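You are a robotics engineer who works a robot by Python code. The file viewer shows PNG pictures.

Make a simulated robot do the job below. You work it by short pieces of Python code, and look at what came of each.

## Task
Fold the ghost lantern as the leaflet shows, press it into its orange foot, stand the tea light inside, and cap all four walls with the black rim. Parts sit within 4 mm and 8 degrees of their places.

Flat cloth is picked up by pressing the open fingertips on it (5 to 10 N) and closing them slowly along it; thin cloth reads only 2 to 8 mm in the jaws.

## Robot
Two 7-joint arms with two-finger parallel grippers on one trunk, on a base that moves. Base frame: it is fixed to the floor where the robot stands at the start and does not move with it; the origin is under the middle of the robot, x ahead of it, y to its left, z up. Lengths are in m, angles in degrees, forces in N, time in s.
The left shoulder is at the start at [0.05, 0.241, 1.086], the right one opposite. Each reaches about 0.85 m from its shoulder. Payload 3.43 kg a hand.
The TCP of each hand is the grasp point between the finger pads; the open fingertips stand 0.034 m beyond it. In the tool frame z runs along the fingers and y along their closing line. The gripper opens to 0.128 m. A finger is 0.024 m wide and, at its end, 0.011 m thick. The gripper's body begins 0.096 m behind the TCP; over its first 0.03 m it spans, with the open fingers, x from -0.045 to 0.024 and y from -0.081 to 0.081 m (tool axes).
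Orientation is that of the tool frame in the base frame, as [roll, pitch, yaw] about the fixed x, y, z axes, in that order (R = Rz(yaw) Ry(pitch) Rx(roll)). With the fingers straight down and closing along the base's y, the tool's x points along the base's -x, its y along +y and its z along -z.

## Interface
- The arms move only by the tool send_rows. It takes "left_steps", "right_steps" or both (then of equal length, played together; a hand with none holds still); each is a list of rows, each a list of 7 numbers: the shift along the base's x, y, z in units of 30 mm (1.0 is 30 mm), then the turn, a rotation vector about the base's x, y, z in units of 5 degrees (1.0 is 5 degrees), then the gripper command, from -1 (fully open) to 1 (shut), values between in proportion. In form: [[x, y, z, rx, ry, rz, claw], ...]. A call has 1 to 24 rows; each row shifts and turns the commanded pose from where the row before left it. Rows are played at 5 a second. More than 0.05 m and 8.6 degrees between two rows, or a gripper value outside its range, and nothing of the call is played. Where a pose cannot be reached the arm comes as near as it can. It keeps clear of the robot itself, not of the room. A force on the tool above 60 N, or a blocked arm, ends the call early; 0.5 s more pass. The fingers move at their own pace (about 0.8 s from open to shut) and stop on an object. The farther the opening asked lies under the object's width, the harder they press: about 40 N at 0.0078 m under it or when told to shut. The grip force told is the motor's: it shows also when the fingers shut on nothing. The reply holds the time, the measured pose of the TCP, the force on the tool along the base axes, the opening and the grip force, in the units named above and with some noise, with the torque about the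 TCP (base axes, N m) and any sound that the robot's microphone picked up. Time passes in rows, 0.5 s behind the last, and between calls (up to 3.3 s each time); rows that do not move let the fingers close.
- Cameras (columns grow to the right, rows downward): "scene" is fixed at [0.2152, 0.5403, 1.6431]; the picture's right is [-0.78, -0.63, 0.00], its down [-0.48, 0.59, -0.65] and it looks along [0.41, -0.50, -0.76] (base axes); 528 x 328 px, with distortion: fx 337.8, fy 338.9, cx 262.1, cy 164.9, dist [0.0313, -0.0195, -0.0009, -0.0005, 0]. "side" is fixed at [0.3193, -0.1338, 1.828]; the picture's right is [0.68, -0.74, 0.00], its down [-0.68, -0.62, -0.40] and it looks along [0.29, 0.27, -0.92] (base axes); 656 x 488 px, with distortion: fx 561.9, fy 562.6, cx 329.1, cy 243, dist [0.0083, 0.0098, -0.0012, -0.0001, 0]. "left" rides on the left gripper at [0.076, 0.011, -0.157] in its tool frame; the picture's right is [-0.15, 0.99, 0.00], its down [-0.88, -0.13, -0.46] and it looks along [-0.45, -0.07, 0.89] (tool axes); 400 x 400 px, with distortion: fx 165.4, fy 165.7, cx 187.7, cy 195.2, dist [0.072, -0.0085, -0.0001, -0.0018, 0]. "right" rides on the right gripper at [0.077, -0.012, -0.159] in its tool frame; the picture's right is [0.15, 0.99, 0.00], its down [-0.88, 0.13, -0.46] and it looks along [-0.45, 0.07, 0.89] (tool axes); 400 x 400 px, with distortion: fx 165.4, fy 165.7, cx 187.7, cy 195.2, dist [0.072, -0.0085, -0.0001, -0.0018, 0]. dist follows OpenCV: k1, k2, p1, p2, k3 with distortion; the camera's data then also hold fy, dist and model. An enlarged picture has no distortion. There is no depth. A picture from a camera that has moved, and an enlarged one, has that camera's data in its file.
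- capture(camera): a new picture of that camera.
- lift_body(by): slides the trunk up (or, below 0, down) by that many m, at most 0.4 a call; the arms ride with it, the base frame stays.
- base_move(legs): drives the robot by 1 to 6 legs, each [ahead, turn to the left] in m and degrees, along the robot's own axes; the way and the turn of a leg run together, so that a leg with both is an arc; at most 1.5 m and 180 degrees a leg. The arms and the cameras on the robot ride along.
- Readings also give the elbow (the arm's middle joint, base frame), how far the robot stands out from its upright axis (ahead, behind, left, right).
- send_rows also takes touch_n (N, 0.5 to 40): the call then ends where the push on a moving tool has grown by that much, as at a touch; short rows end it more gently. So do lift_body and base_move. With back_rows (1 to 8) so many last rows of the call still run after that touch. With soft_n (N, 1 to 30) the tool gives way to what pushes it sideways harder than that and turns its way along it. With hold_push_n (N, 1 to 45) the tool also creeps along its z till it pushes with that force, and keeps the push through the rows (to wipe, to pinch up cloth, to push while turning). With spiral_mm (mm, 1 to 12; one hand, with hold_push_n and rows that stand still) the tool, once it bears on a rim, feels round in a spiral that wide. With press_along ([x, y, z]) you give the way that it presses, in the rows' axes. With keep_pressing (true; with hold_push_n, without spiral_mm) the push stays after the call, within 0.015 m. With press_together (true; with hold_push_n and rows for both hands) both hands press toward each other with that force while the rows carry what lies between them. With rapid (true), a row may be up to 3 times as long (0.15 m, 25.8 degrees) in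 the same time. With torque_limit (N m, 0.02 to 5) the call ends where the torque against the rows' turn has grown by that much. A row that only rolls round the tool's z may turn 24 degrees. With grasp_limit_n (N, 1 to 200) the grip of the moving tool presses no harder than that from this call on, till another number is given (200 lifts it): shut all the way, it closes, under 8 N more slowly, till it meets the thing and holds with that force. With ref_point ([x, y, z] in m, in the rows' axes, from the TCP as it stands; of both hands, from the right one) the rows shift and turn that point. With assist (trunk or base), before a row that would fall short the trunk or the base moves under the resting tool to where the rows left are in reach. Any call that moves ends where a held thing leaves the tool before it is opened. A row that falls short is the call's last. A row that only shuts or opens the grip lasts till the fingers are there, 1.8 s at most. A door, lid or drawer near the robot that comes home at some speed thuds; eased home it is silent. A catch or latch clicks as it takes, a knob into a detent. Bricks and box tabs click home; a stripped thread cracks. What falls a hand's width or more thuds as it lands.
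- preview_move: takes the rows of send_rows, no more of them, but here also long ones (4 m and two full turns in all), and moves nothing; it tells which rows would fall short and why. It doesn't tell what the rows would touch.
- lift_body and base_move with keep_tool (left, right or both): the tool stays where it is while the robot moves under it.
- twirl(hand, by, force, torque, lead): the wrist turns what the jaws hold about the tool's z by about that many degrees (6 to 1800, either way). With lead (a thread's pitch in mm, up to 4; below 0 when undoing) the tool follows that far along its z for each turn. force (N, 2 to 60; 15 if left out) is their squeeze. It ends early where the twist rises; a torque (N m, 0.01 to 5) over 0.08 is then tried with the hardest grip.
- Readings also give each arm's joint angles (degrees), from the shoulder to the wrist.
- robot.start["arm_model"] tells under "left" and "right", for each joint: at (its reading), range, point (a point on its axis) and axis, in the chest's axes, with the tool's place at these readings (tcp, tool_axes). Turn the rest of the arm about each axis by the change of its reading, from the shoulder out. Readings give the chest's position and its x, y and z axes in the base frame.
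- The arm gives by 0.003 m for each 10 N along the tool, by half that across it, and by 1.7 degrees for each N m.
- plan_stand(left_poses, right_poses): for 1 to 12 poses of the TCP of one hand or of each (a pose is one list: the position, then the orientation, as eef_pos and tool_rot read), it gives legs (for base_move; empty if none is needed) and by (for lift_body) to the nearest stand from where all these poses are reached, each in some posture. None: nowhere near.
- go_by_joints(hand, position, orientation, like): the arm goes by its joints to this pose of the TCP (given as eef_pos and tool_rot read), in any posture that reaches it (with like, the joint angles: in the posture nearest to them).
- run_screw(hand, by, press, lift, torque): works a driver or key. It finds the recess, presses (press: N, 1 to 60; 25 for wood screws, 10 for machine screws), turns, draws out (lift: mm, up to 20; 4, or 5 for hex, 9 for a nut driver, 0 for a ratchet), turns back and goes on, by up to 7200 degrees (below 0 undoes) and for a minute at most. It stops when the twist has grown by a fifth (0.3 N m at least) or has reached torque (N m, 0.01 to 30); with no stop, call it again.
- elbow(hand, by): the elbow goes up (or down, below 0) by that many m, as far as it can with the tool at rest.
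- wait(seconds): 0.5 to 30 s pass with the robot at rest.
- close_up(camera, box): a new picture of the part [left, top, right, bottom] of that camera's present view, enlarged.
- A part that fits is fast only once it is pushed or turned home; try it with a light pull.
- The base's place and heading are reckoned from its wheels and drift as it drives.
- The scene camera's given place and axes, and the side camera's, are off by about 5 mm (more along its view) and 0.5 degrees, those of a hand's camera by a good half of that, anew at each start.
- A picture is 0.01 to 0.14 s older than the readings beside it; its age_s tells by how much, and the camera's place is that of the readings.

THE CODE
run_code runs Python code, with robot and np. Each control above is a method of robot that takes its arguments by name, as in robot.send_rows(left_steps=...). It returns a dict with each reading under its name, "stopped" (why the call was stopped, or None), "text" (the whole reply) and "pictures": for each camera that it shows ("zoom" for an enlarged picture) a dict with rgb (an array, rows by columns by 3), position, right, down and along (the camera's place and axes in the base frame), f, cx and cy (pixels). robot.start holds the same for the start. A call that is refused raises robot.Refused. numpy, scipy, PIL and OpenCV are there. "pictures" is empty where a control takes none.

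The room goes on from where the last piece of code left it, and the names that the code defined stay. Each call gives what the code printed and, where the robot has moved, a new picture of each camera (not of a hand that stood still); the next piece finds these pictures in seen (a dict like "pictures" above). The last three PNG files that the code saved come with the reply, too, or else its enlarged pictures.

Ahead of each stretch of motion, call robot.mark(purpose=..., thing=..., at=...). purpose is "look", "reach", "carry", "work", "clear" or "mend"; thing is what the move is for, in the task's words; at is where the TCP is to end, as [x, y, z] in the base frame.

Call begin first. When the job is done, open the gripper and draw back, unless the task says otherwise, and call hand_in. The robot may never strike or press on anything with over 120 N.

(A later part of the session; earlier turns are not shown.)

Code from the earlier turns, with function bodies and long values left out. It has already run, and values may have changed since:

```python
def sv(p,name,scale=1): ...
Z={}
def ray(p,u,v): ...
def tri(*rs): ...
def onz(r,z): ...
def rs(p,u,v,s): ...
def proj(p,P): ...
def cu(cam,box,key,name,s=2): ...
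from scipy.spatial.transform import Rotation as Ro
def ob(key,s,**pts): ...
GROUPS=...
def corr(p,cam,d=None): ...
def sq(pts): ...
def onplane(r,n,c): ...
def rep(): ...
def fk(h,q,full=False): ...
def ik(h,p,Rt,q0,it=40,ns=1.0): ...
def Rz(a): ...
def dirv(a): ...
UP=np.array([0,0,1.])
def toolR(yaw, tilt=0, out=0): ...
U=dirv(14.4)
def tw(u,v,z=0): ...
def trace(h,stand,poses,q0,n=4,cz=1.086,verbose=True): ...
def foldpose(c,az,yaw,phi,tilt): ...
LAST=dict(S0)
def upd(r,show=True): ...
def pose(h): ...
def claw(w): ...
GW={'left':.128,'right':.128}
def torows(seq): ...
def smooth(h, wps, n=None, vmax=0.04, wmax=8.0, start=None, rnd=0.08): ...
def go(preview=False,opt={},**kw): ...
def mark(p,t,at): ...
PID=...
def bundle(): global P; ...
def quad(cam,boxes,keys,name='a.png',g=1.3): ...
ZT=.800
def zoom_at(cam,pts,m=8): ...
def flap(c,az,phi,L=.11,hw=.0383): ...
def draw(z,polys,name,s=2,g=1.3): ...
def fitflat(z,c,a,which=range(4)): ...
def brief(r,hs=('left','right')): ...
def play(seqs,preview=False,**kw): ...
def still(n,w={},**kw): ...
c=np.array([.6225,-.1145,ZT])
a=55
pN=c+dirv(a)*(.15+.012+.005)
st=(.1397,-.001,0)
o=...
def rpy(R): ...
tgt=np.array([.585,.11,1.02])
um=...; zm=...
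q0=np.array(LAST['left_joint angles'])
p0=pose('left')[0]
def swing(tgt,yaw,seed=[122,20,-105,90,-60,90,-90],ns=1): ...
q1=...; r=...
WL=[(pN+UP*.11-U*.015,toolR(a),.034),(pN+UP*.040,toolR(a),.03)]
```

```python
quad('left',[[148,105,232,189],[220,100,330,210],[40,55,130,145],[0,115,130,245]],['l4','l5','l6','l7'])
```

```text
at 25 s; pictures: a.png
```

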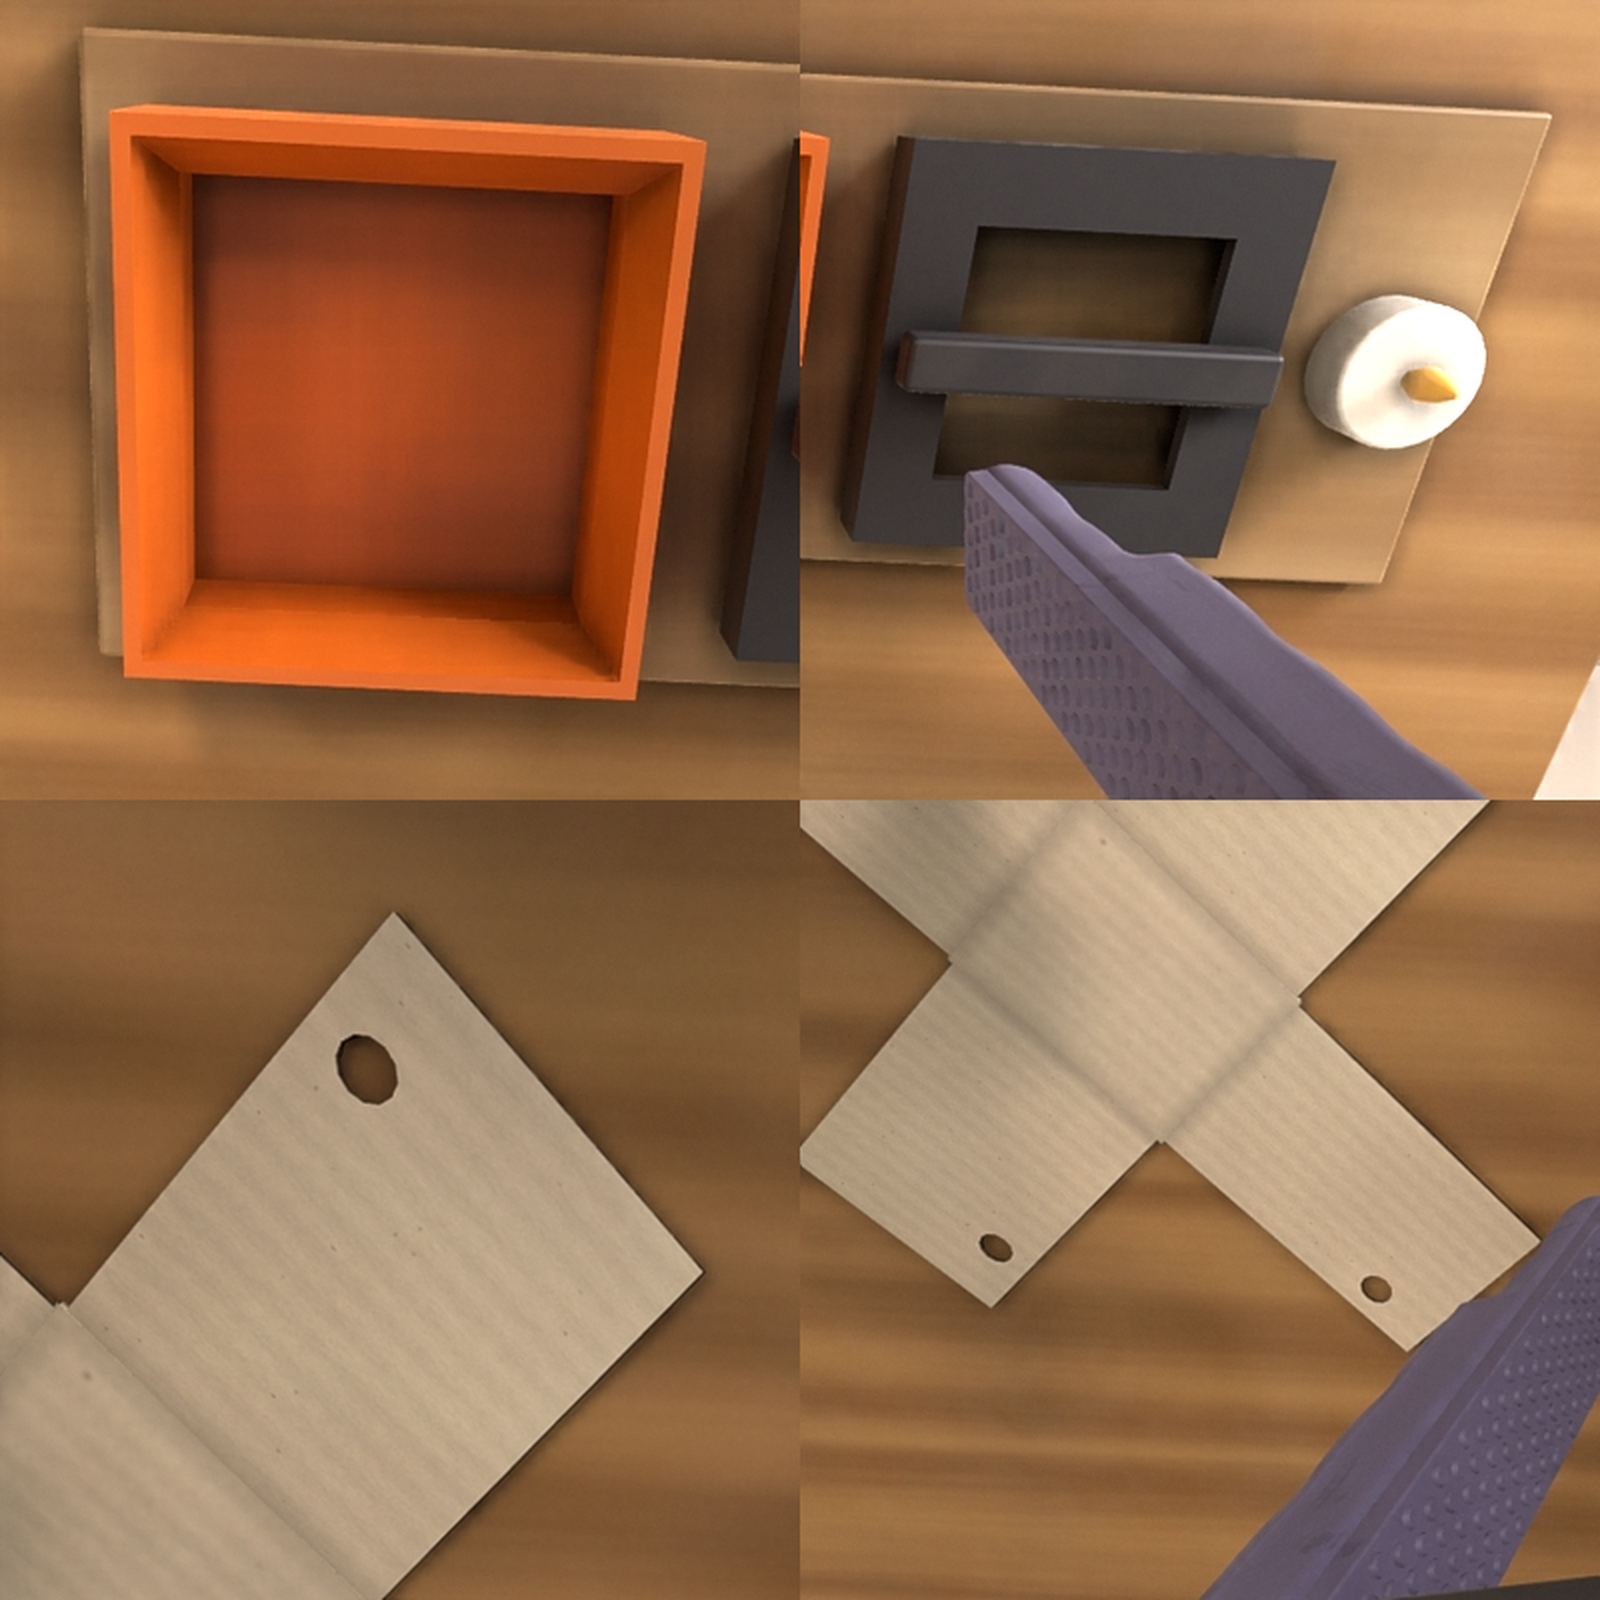

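```python
ob('l4',2,f3=(110,112),f4=(707,143),f1=(636,700),f2=(125,677),fi3=(131,136),fi4=(683,164),fi1=(620,683),fi2=(141,661),b3=(84,28),ff2=(195,578),ff1=(572,598),fm2=(186,605),fm1=(582,624),fm3=(180,173),fm4=(626,196))
ob('sf',2,fm1=(556,163),fm2=(988,378),fm3=(746,801),fm4=(304,574),ff1=(569,204))
ob('l5',2,r3=(116,138),r4=(536,161),r1=(417,557),r2=(52,540),ri3=(176,226),ri4=(437,239),ri1=(369,489),ri2=(132,479),flame=(657,389),b4=(752,114),b1=(581,583))
PID.update(l4='L2',l5='L2'); GROUPS+= [['fm1','fm2','fm3','fm4'],['ff1','ff2']]
bundle(); rep(); print(sq([P['fm%d'%i] for i in(1,2,3,4)]),P['ff1'],np.linalg.norm(P['ff1']-P['ff2']))
print(fitflat(corr(Z['l7'],'left'),c,a,(0,3)))
pN=c+dirv(a)*(.167); pS=c-dirv(a)*.167
WL=[(pN+UP*.12-U*.015,toolR(a),.03),(pN+UP*.037,toolR(a),.03)]
sL=smooth('left',WL,n=14); p,R=pose('right'); GW['right']=.09
sR=[(p,R,.09)]*4+smooth('right',[(p+(pS-p)*[.2,.2,0]+UP*.012,toolR(a-180),.09),(pS+UP*.047,toolR(a-180),.03),(pS+UP*.038,toolR(a-180),.03)],n=10)
mark('reach','ghost lantern',pN+UP*.034)
play({'left':sL,'right':sR})
still(4,{'left':.03,'right':.03},hold_push_n=2.5)
```

```text
side [ 0.0011 -0.0005  0.0022] [-0.1128  0.5966  0.1422]
scene [-0.0023  0.0014  0.0008] [ 0.4116 -0.0796  0.3309]
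left [-0.0037 -0.0004 -0.0061] [ 0.1013 -0.1261 -0.1128]
right [-0.0011 -0.0007  0.0023] [-0.0335 -0.384   0.0092]
odo [ 0.0022 -0.0004] -0.1400458811120403
rms 0.6305564986512222 [('cb', 'rb4', array([0.4, 2.9])), ('r3', 'rb4', array([-2.8, -0.3])), ('l5', 'flame', array([0.9, 4. ]))]
f [0.5432 0.1437 0.8522] [0.1036 0.1029 0.1037 0.1037] [13.8592 14.1966 14.3079 14.1484]
fi [0.5432 0.1437 0.8522] [0.0965 0.0963 0.0962 0.0964] [14.2021 13.9206 14.267  14.0916]
r [0.5113 0.2693 0.825 ] [0.1032 0.1034 0.1037 0.1034] [14.2487 14.5015 14.2711 14.1916]
ri [0.5114 0.2695 0.825 ] [0.0657 0.0654 0.0653 0.065 ] [14.6226 13.9899 14.2747 14.3417]
b [0.5209 0.2303 0.8062] [0.3087 0.1283 0.3074 0.1281] [14.225  13.853  14.2008 14.4121]
[ 0.7977 -0.1281  0.8008] [0.0808 0.0801 0.0802 0.0803] [41.2148 41.3184 41.3091 41.6922] [0.4892 0.3561 0.8438]
N1 N2 0.07682305888100971 131.2699040174551
N1 S2 0.29945580679925626 41.13356426592652
E1 W2 0.300234729765734 -48.76965910803851
(array([0.544 , 0.1444, 0.8326]), array([0.0833, 0.0837, 0.0834, 0.0837]), array([14.2865, 14.345 , 14.3046, 14.2896])) [0.5783 0.1984 0.8002] 0.08741624159476936
(array([ 0.6219, -0.1122,  0.8   ]), np.float64(54.90498430708348))
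left ef_pos=[0.7172, 0.0224, 0.8343] ol_rot=[-179.9, -0.1, -125.4] _force=[0.0, -0.7, -0.1] torque=[0.02, 0.01, 0.02] pening=0.031 _force=0.1 angles=[90.1, 2.2, -94.0, 50.2, -87.3, 86.9, -77.5]
right ef_pos=[0.5276, -0.2501, 0.8379] ol_rot=[-180.0, 0.3, 55.3] _force=[-0.5, 0.2, 0.1] torque=[0.01, 0.02, -0.02] pening=0.0628 _force=0.1 angles=[108.2, 57.3, -114.1, 120.1, -85.7, 78.1, 4.9]
t 29.1 chest [0.1398, -0.0011, 1.087] stopped: None []
left ef_pos=[0.7159, 0.0224, 0.8345] ol_rot=[-179.9, -0.1, -125.4] _force=[-0.6, -0.6, 4.3] torque=[0.05, 0.07, -0.04] pening=0.031 _force=0.1 angles=[90.0, 2.1, -94.1, 49.8, -87.4, 86.8, -77.8]
right ef_pos=[0.5277, -0.2501, 0.8337] ol_rot=[179.9, 0.3, 55.3] _force=[0.1, 0.8, 2.6] torque=[0.05, 0.01, -0.04] pening=0.042 _force=0.0 angles=[107.7, 57.2, -114.2, 120.0, -86.3, 77.7, 5.0]
t 30.5 chest [0.1393, -0.0012, 1.0871] stopped: None ['left_mean force: [0.31, -0.24, 2.53]', 'right_mean force: [-0.15, -0.5, 0.92]']
at 31 s; pictures: scene, right, left, side
```

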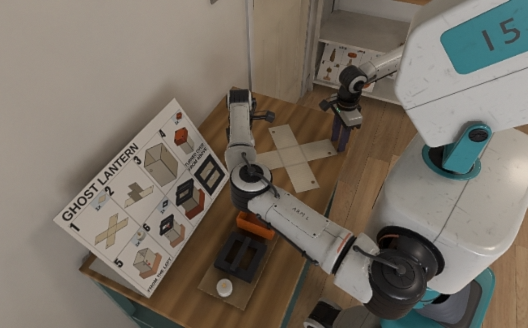

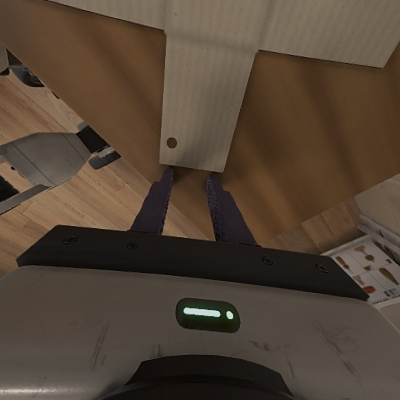

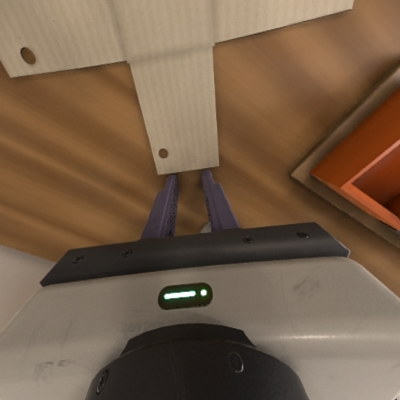

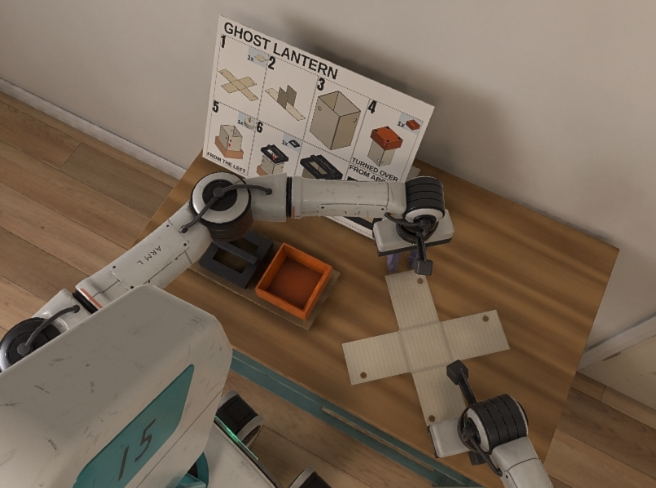

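```python
d=dirv(a)
def gap(): return (pose('left')[0]-pose('right')[0])@d
print(gap())
mark('work','ghost lantern',c+d*.16+UP*.034)
def squeeze(dl,dr,n=3,**kw):
    r=upd(robot.send_rows(left_steps=[[*map(float,-d*dl/n/.03),0,0,0,claw(.03)]]*n+[[0]*6+[claw(.03)]]*2,right_steps=[[*map(float,d*dr/n/.03),0,0,0,claw(.03)]]*n+[[0]*6+[claw(.03)]]*2,**kw),False); brief(r); print(gap())
squeeze(.0045,.0055,hold_push_n=2,grasp_limit_n=200)
quad(['left','right'],[[150,140,230,220],[150,140,230,220]],['x','y'])
```

```text
0.3311660173900171
left ef_pos=[0.7139, 0.0205, 0.8338] ol_rot=[180.0, 0.4, -125.2] _force=[2.0, 2.1, 2.8] torque=[0.05, -0.07, 0.09] pening=0.031 _force=0.0 angles=[90.1, 1.8, -94.2, 50.3, -87.6, 86.9, -76.8]
right ef_pos=[0.5313, -0.2472, 0.8348] ol_rot=[179.9, 0.3, 55.3] _force=[-1.2, -1.2, 3.3] torque=[-0.01, 0.06, -0.02] pening=0.0297 _force=0.0 angles=[107.3, 56.2, -113.9, 119.2, -86.0, 77.7, 5.3]
t 31.9 chest [0.1394, -0.001, 1.0871] stopped: None ['left_mean force: [1.69, 2.8, 2.28]', 'right_mean force: [-1.25, -1.33, 1.18]']
0.3240220595338641
at 32 s; pictures: scene, right, side, a.png
```

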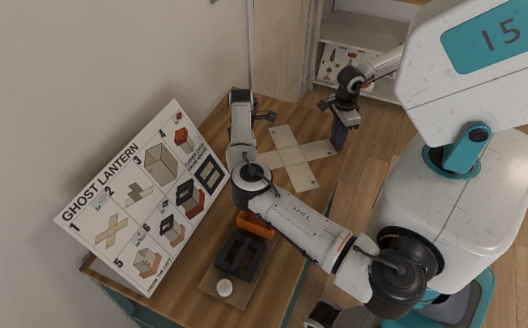

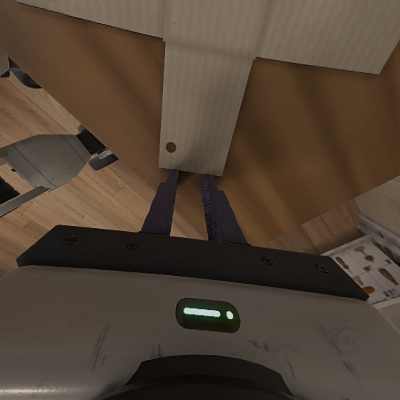

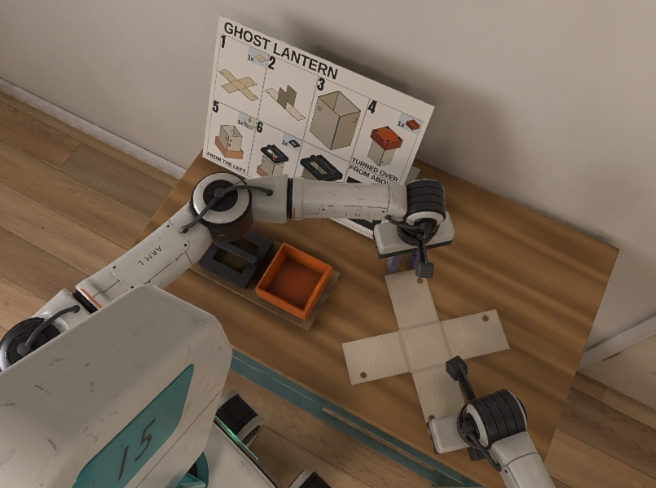

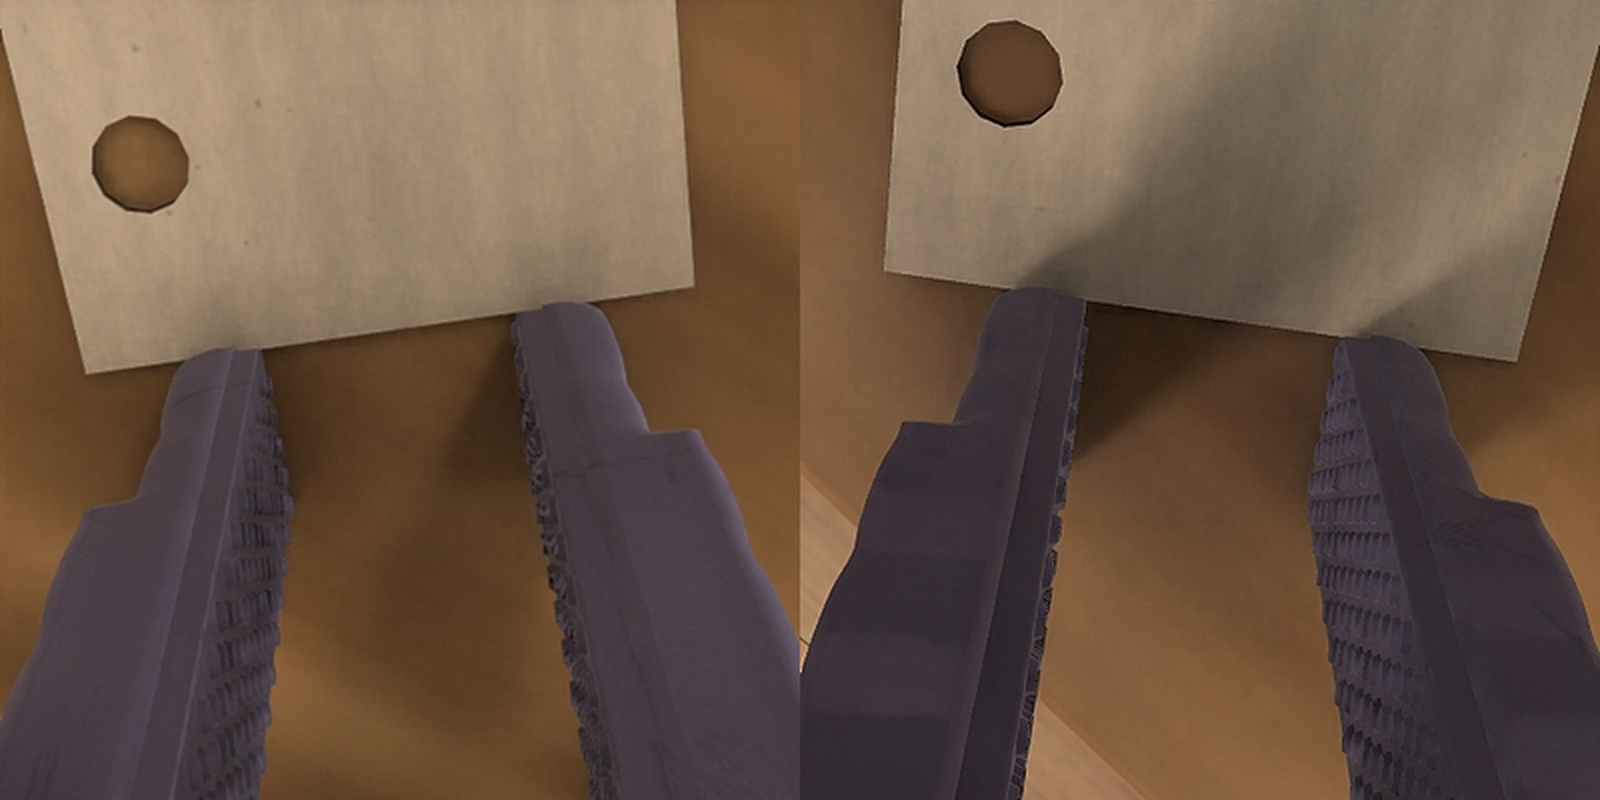

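```python
squeeze(.0012,.0015,n=1,hold_push_n=2)
def arc(c,az,yaw,phis,k,r0=.1075,r1=.096,w=.03):
    out=[];dd=dirv(az)
    for ph in phis:
        t=k*np.interp(ph,[0,25,50,100,120],[0,8,14,22,25]); r=np.interp(ph,[0,42,72],[r0,r0,r1]); R=toolR(yaw,t,az)
        tip=c+dd*(.04+r*np.cos(np.radians(ph)))+UP*r*np.sin(np.radians(ph))+UP*(.0005 if ph>0 else 0)
        xo=R[:,0]*np.sign(R[:,0]@dd); out.append((tip+xo*.012-R[:,2]*.034,R,w))
    return out
v=np.r_[1.5,2.5,3.5,[4.]*8,[5.]*11,3.5,2]; phis=np.r_[0,np.cumsum(v)]/v.sum()*100
FS={'left':arc(c,a,a,phis,1),'right':arc(c,a+180,a-180,phis,1.4)}
play(FS,True)
```

```text
left ef_pos=[0.7137, 0.0203, 0.8338] ol_rot=[-180.0, 0.6, -125.1] _force=[2.3, 3.9, 2.2] torque=[0.1, -0.06, 0.03] pening=0.031 _force=0.1 angles=[90.2, 1.8, -94.3, 50.5, -87.7, 86.9, -76.4]
right ef_pos=[0.5315, -0.2471, 0.8349] ol_rot=[-179.9, 0.8, 55.2] _force=[-2.6, -3.2, 0.5] torque=[-0.13, 0.05, -0.01] pening=0.0297 _force=0.0 angles=[107.3, 55.9, -113.8, 119.0, -85.9, 77.9, 5.4]
t 32.8 chest [0.1395, -0.0012, 1.087] stopped: None ['left_mean force: [2.96, 3.91, 2.15]', 'right_mean force: [-2.76, -4.8, 3.1]']
0.32354688334603704
24 every row is in reach
at 33 s; pictures: scene, side
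```

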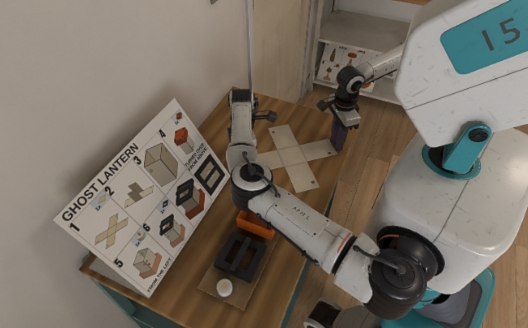

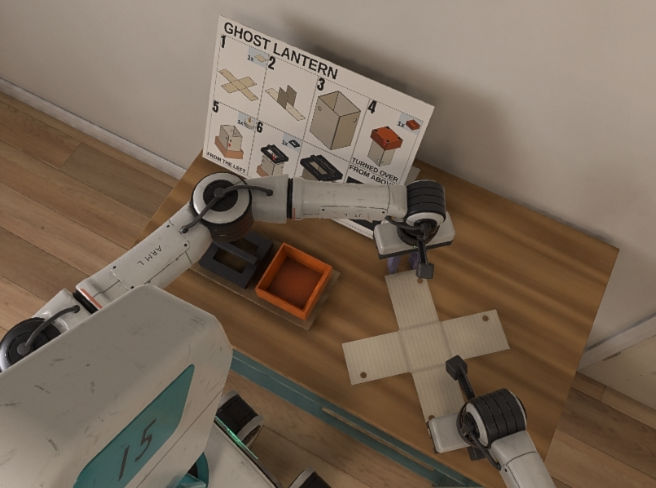

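```python
mark('work','ghost lantern',FS['left'][-1][0])
play(FS); print(FS['left'][-1][0],FS['right'][-1][0])
```

```text
left ef_pos=[0.6489, -0.0758, 0.9207] ol_rot=[179.9, -21.7, -125.2] _force=[0.7, -0.1, -0.1] torque=[0.0, 0.01, -0.02] pening=0.031 _force=0.0 angles=[92.0, -0.4, -81.6, 51.6, -73.0, 91.2, -71.6]
right ef_pos=[0.594, -0.1564, 0.9182] ol_rot=[179.8, -30.3, 55.3] _force=[-0.9, -0.4, -0.3] torque=[0.03, -0.01, 0.0] pening=0.0297 _force=0.0 angles=[107.7, 59.8, -103.9, 120.2, -84.0, 56.7, 4.6]
t 38.1 chest [0.1393, -0.0014, 1.0863] stopped: None []
[ 0.6496 -0.0758  0.9221] [ 0.5932 -0.1563  0.9181]
at 38 s; pictures: scene, right, left, side
```

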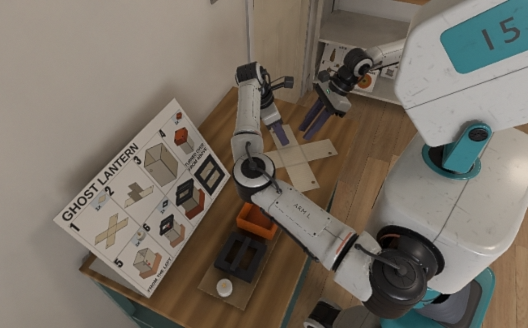

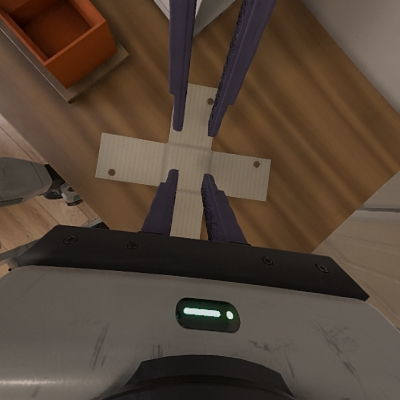

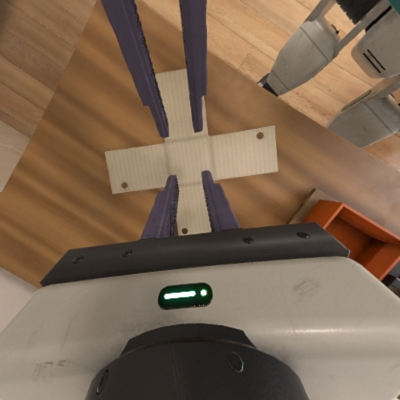

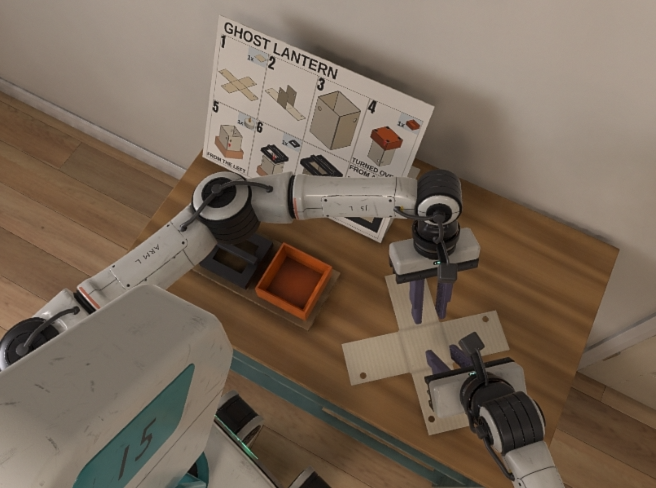

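```python
z=zoom_at('side',sum([flap(c,a+90*k,0) for k in range(4)],[])); c2,a2=fitflat(z,c,a,(1,3)); print(c2,a2)
draw(z,[flap(c2+UP*.0013,a2+90*k,0) for k in range(4)],'a.png')
z=zoom_at('scene',sum([flap(c,a+90*k,0) for k in range(4)],[])); draw(z,[flap(c2+UP*.0013,a2+90*k,0) for k in range(4)],'b.png',3)
quad(['left','right'],[[145,80,225,160],[160,85,230,155]],['x','y'],'c.png',2)
```

```text
[ 0.6197 -0.1141  0.8   ] 54.825520802531805
at 38 s; pictures: a.png, b.png, c.png
```

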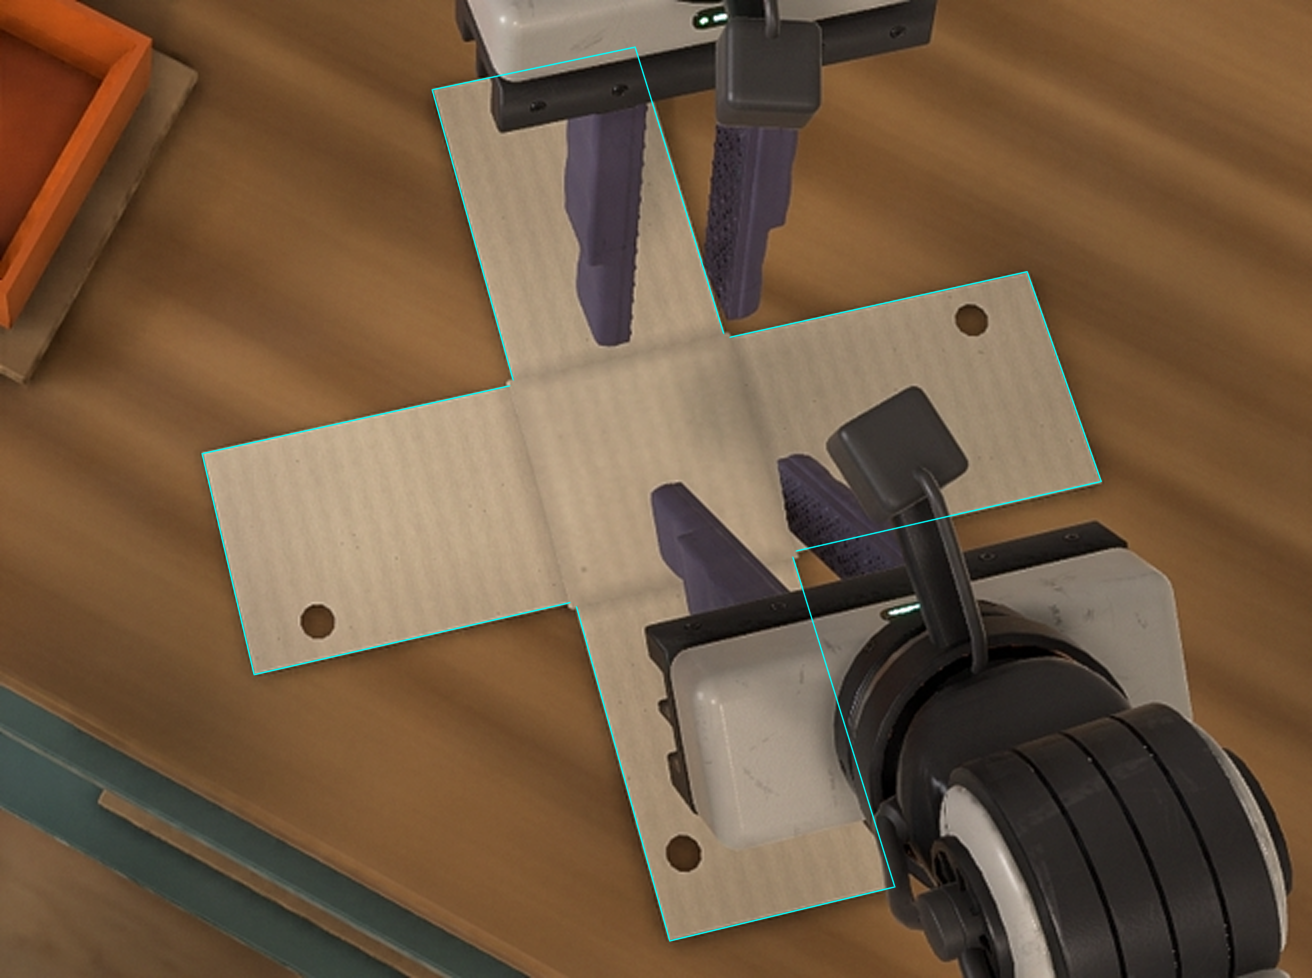

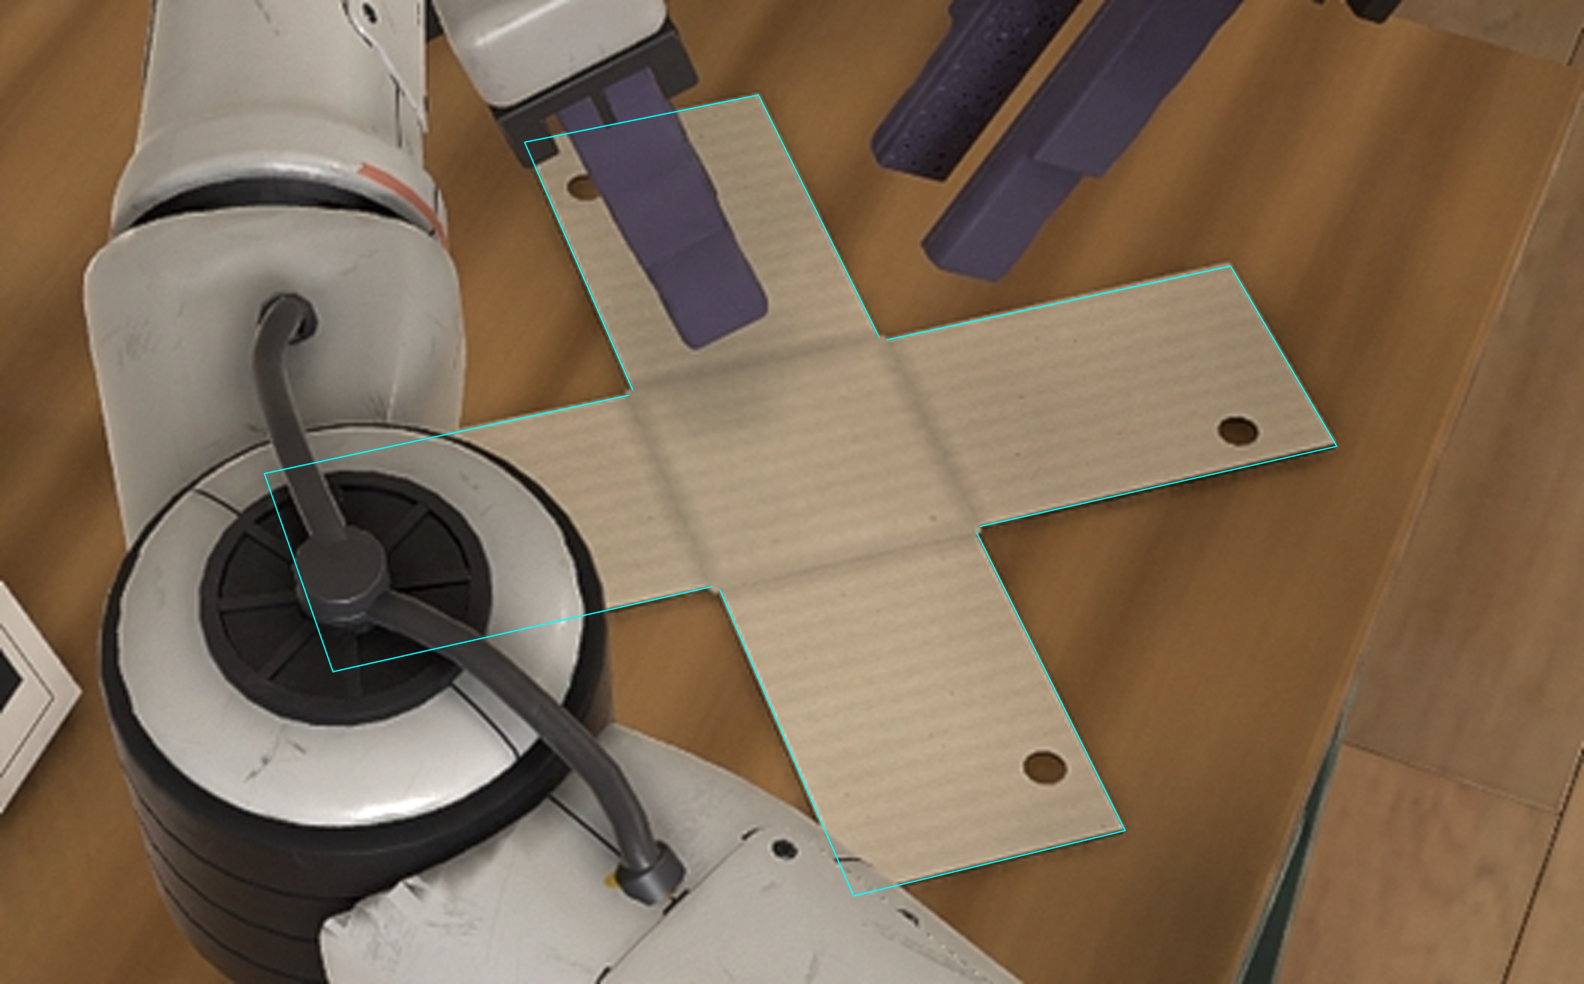

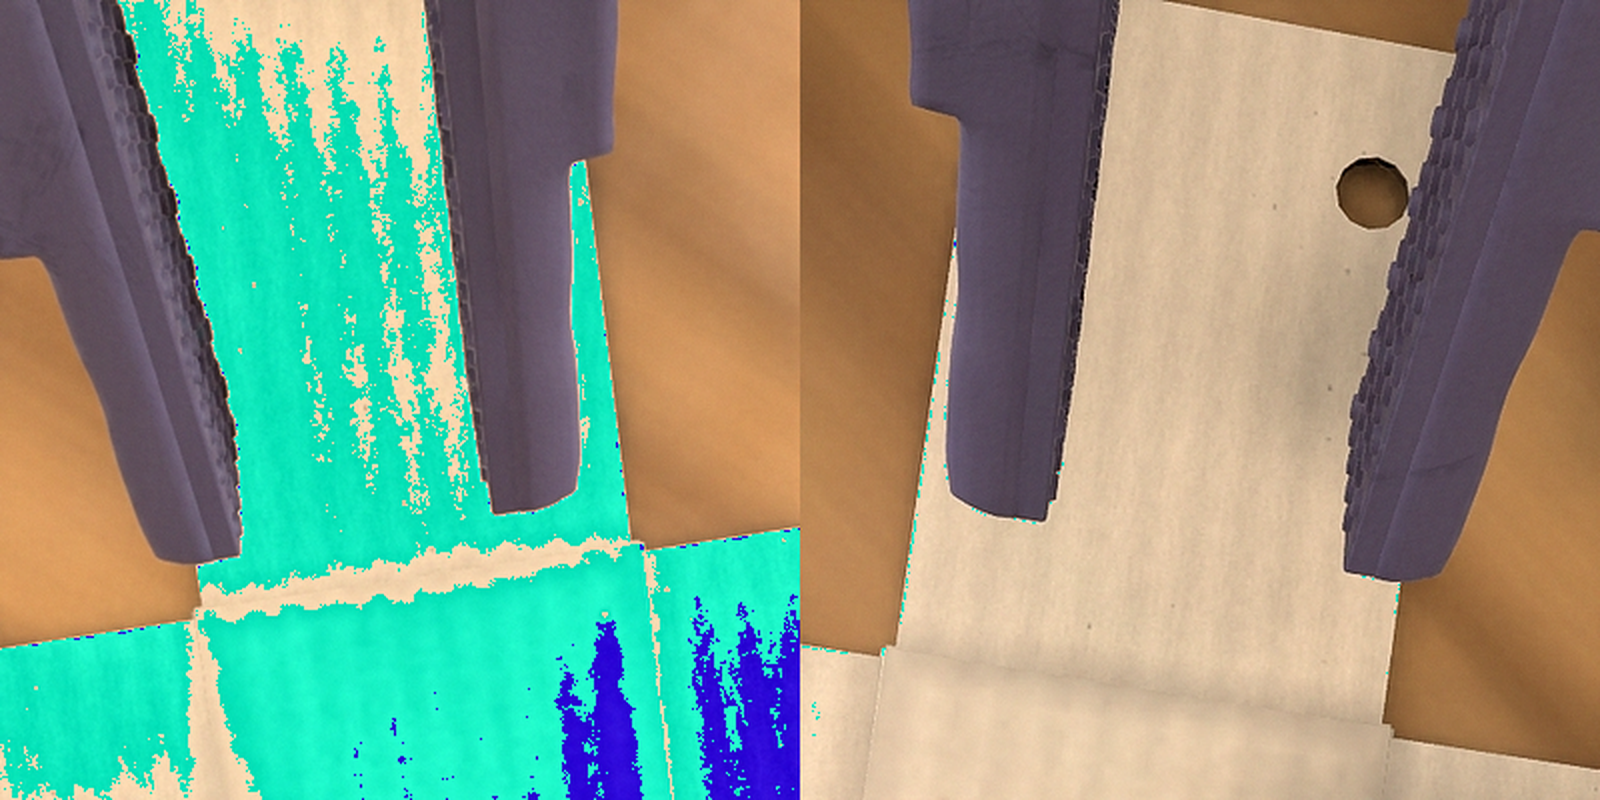

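```python
c=np.array([.6207,-.1137,ZT]); a=54.9; d=dirv(a)
gN=c+d*.147; gS=c-d*.147
mark('mend','ghost lantern',gN+UP*.034)
go(left=[(gN+UP*.07,toolR(a),.092),(gN+UP*.037,toolR(a),.092)],right=[(gS+UP*.07,toolR(a-180),.092),(gS+UP*.036,toolR(a-180),.092)],opt=dict(vmax=.022))
still(3,{'left':.092,'right':.092},hold_push_n=3)
still(8,{'left':0,'right':0},hold_push_n=3,grasp_limit_n=8)
quad(['left','right'],[[135,125,245,235],[140,125,250,235]],['x','y'])
```

```text
left ef_pos=[0.7039, 0.0071, 0.8365] ol_rot=[-179.8, -0.2, -125.2] _force=[0.1, 0.2, 0.5] torque=[0.03, 0.01, 0.01] pening=0.0917 _force=0.1 angles=[90.3, 1.6, -93.8, 52.7, -87.3, 87.0, -74.2]
right ef_pos=[0.5371, -0.2338, 0.8349] ol_rot=[-179.7, -0.3, 54.7] _force=[0.9, 0.8, 0.6] torque=[0.0, 0.02, 0.01] pening=0.0923 _force=0.1 angles=[107.5, 54.0, -113.8, 118.3, -85.2, 76.7, 6.8]
t 40.2 chest [0.1399, -0.0018, 1.0863] stopped: None []
left ef_pos=[0.7028, 0.0067, 0.8344] ol_rot=[-179.8, -0.2, -125.2] _force=[0.3, 0.3, 1.1] torque=[0.06, 0.06, -0.02] pening=0.0917 _force=0.1 angles=[90.0, 1.6, -93.9, 52.7, -87.4, 86.8, -74.1]
right ef_pos=[0.5367, -0.2337, 0.8339] ol_rot=[179.9, -0.2, 54.8] _force=[-1.2, 0.1, 3.5] torque=[-0.13, -0.09, -0.01] pening=0.0922 _force=0.0 angles=[107.3, 54.0, -113.9, 118.4, -85.6, 76.4, 7.0]
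t 41.2 chest [0.1395, -0.0018, 1.0864] stopped: None ['left_mean force: [-0.11, -0.13, 0.32]', 'right_mean force: [-0.34, 0.16, 1.2]']
left ef_pos=[0.7024, 0.0069, 0.8343] ol_rot=[-179.9, -0.1, -125.1] _force=[0.4, -0.8, 2.5] torque=[0.02, 0.0, 0.03] pening=0.0765 _force=10.6 angles=[90.0, 1.5, -94.0, 52.8, -87.5, 86.9, -74.0]
right ef_pos=[0.5365, -0.2334, 0.8338] ol_rot=[179.9, -0.1, 54.8] _force=[-1.4, -1.1, 5.8] torque=[-0.03, 0.06, 0.05] pening=0.0766 _force=9.7 angles=[107.2, 53.9, -113.9, 118.3, -85.6, 76.5, 7.1]
t 44.4 chest [0.1395, -0.0017, 1.0863] stopped: None ['left_mean force: [-0.11, 0.46, 2.95]', 'right_mean force: [0.49, -0.45, 2.91]']
at 44 s; pictures: scene, right, left, side, a.png
```

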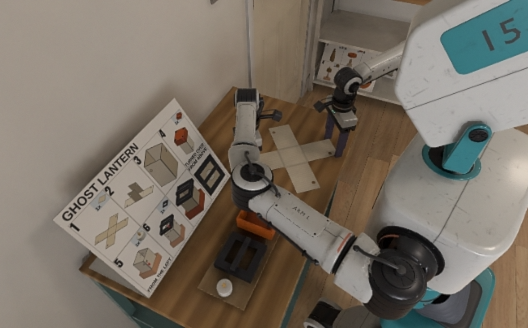

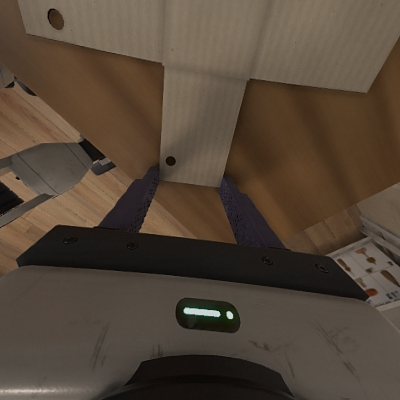

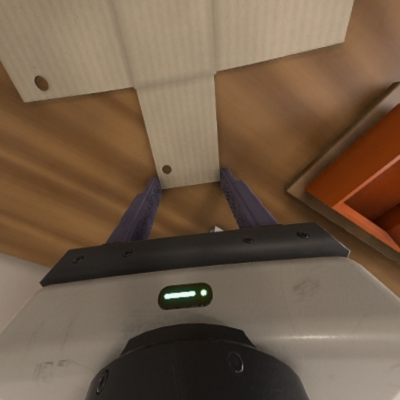

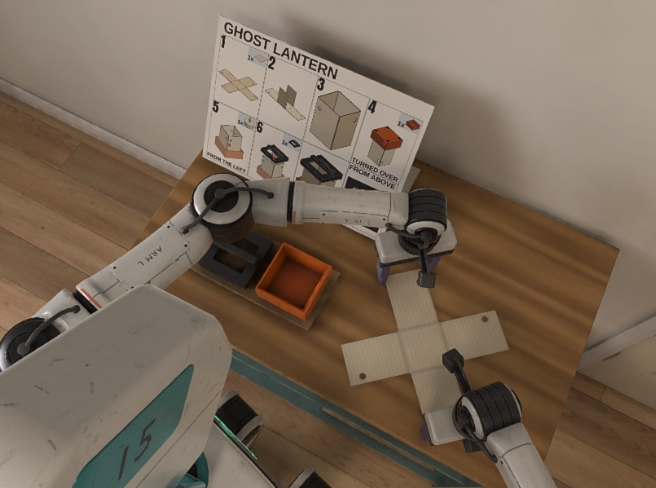

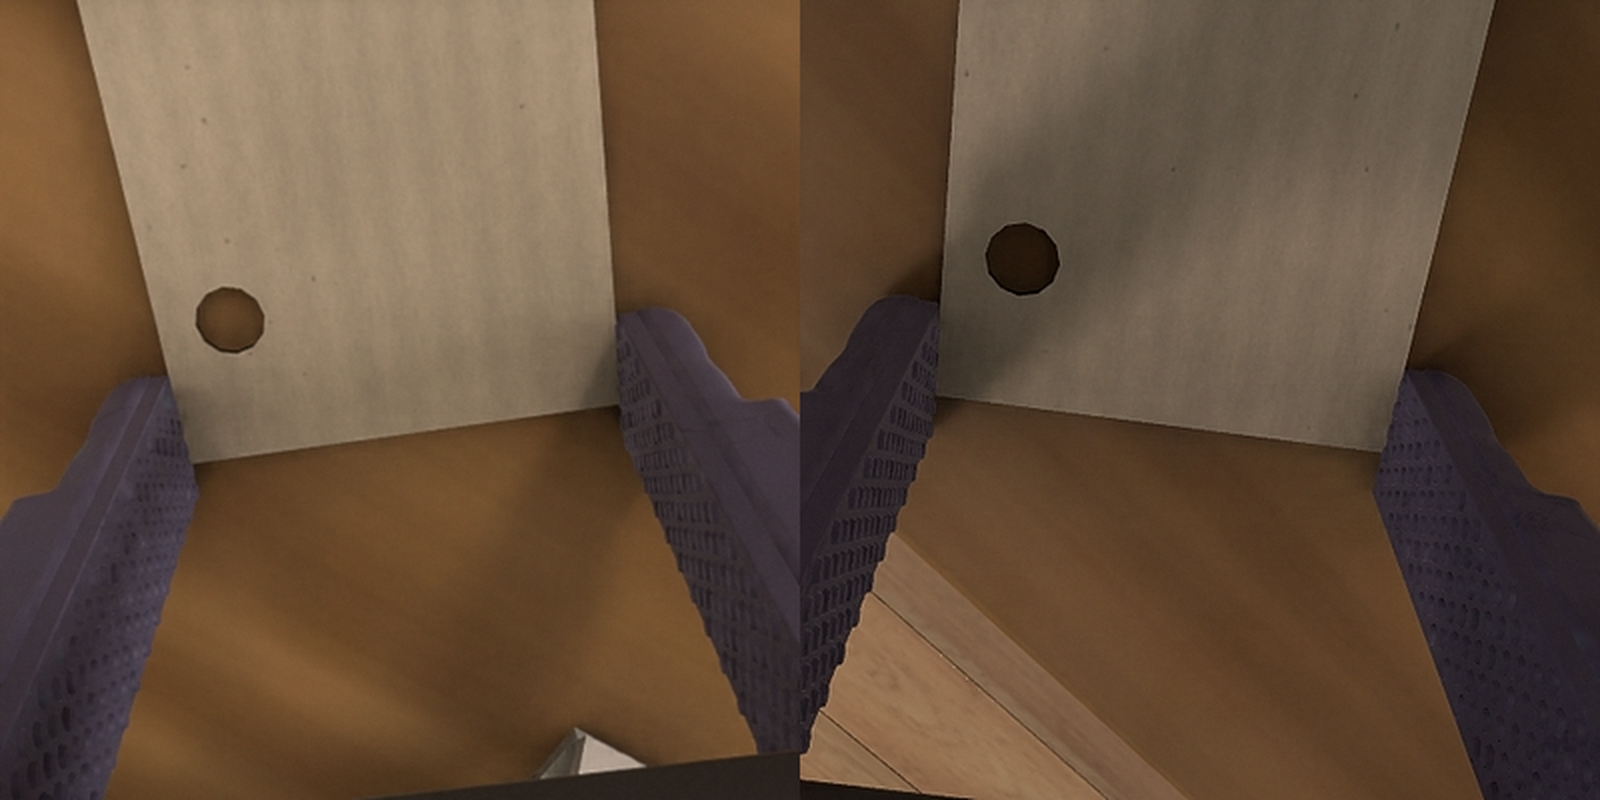

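```python
def arc2(c,az,yaw,phis,k,rr=([0,25,50,75],[.1055,.1025,.099,.096]),w=0):
    out=[];dd=dirv(az)
    for ph in phis:
        t=k*np.interp(ph,[0,35,100,125],[0,0,22,29]); r=np.interp(ph,*rr); R=toolR(yaw,t,az)
        tip=c+dd*(.04+r*np.cos(np.radians(ph)))+UP*r*np.sin(np.radians(ph))+UP*(.001 if ph>0 else 0)
        out.append((tip-R[:,2]*.034,R,w))
    return out
phis=[0,2,5,9,13,17,21,25,28]
FS={'left':arc2(c,a,a,phis,1),'right':arc2(c,a+180,a-180,phis,1.4)}
mark('work','ghost lantern',FS['left'][-1][0])
play(FS)
quad(['left','right'],[[135,125,245,235],[140,125,250,235]],['x','y'])
```

```text
left ef_pos=[0.6937, -0.0066, 0.8808] ol_rot=[-179.9, -0.1, -125.1] _force=[0.1, -0.3, -1.1] torque=[0.0, 0.0, -0.02] pening=0.0765 _force=10.3 angles=[94.4, 0.6, -91.9, 53.9, -85.4, 91.1, -71.9]
right ef_pos=[0.5471, -0.2204, 0.8806] ol_rot=[-179.6, -0.1, 54.9] _force=[0.0, -0.4, -0.7] torque=[0.0, 0.02, -0.01] pening=0.0682 _force=0.1 angles=[111.0, 51.4, -109.4, 115.5, -79.0, 82.0, 6.2]
t 46.4 chest [0.1399, -0.0019, 1.0862] stopped: stopped in row 8 (right hand): the held thing left the tool; the commanded pose is now the measured one []
at 47 s; pictures: scene, right, left, side, a.png
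```

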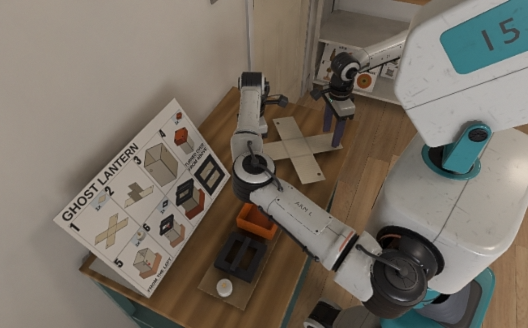

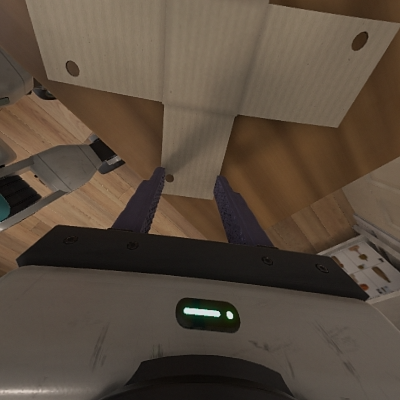

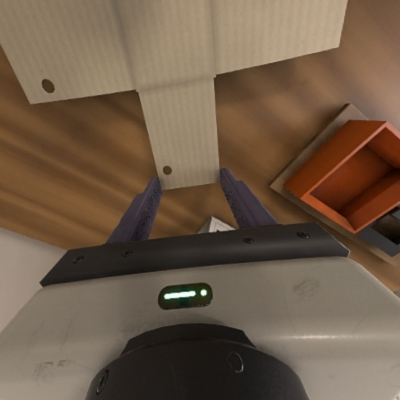

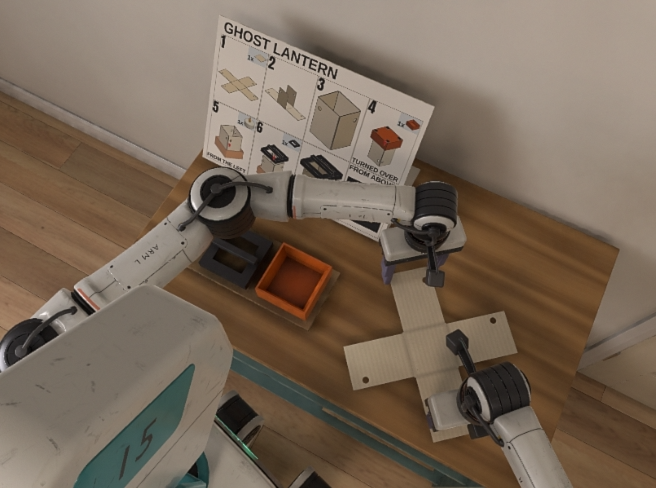

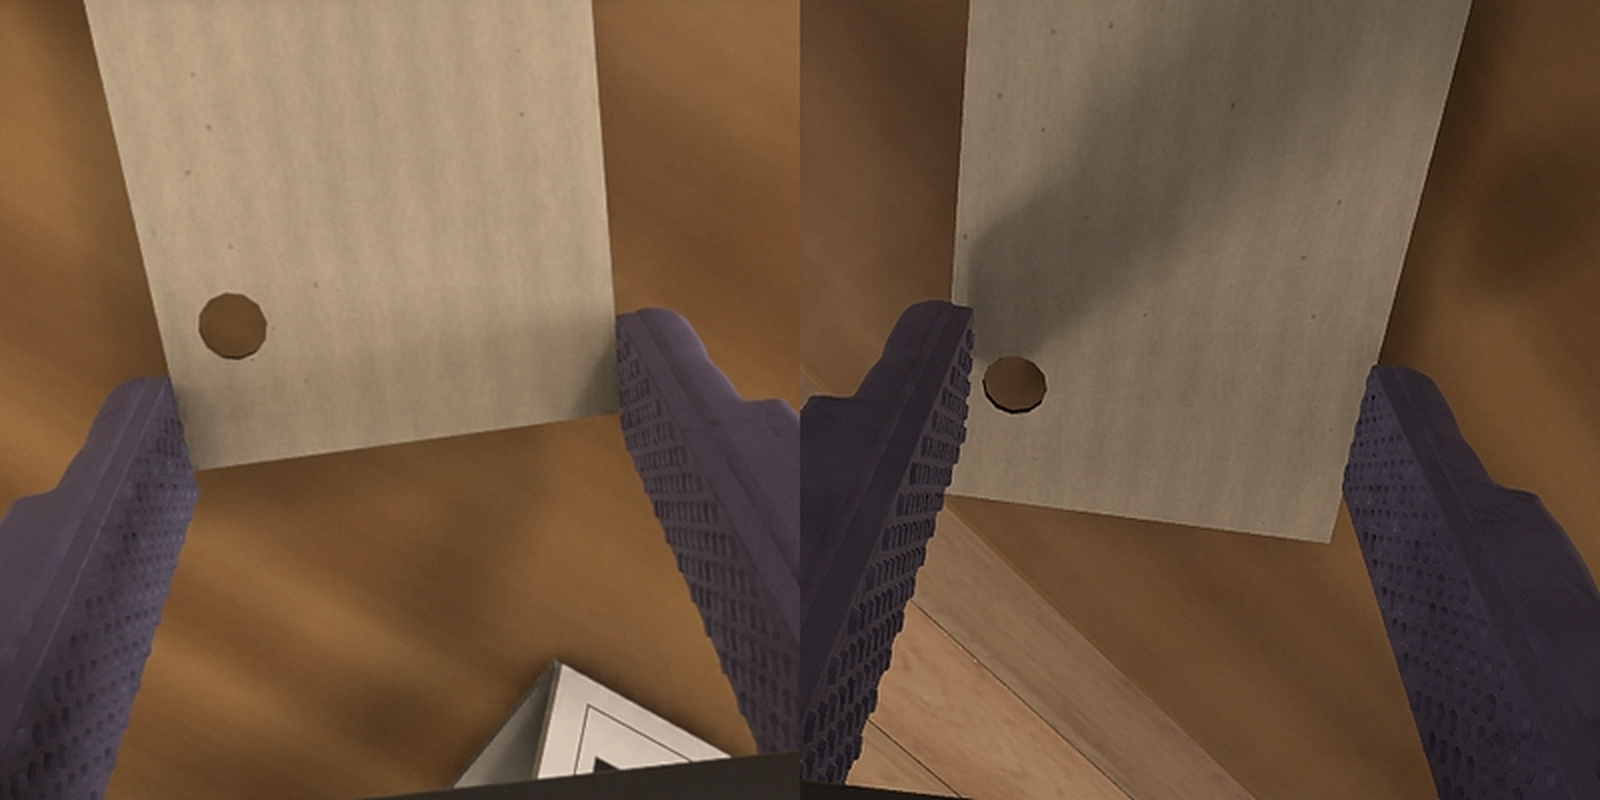

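```python
cu('side',[335,265,535,450],'sA','a.png',2); cu('scene',[250,105,350,190],'cA','b.png',2.5)
quad(['left','left','right','right'],[[15,30,145,160],[205,0,355,150],[35,20,175,160],[225,0,400,175]],['lA','lB','rA','rB'],'c.png')
```

```text
at 50 s; pictures: a.png, b.png, c.png
```

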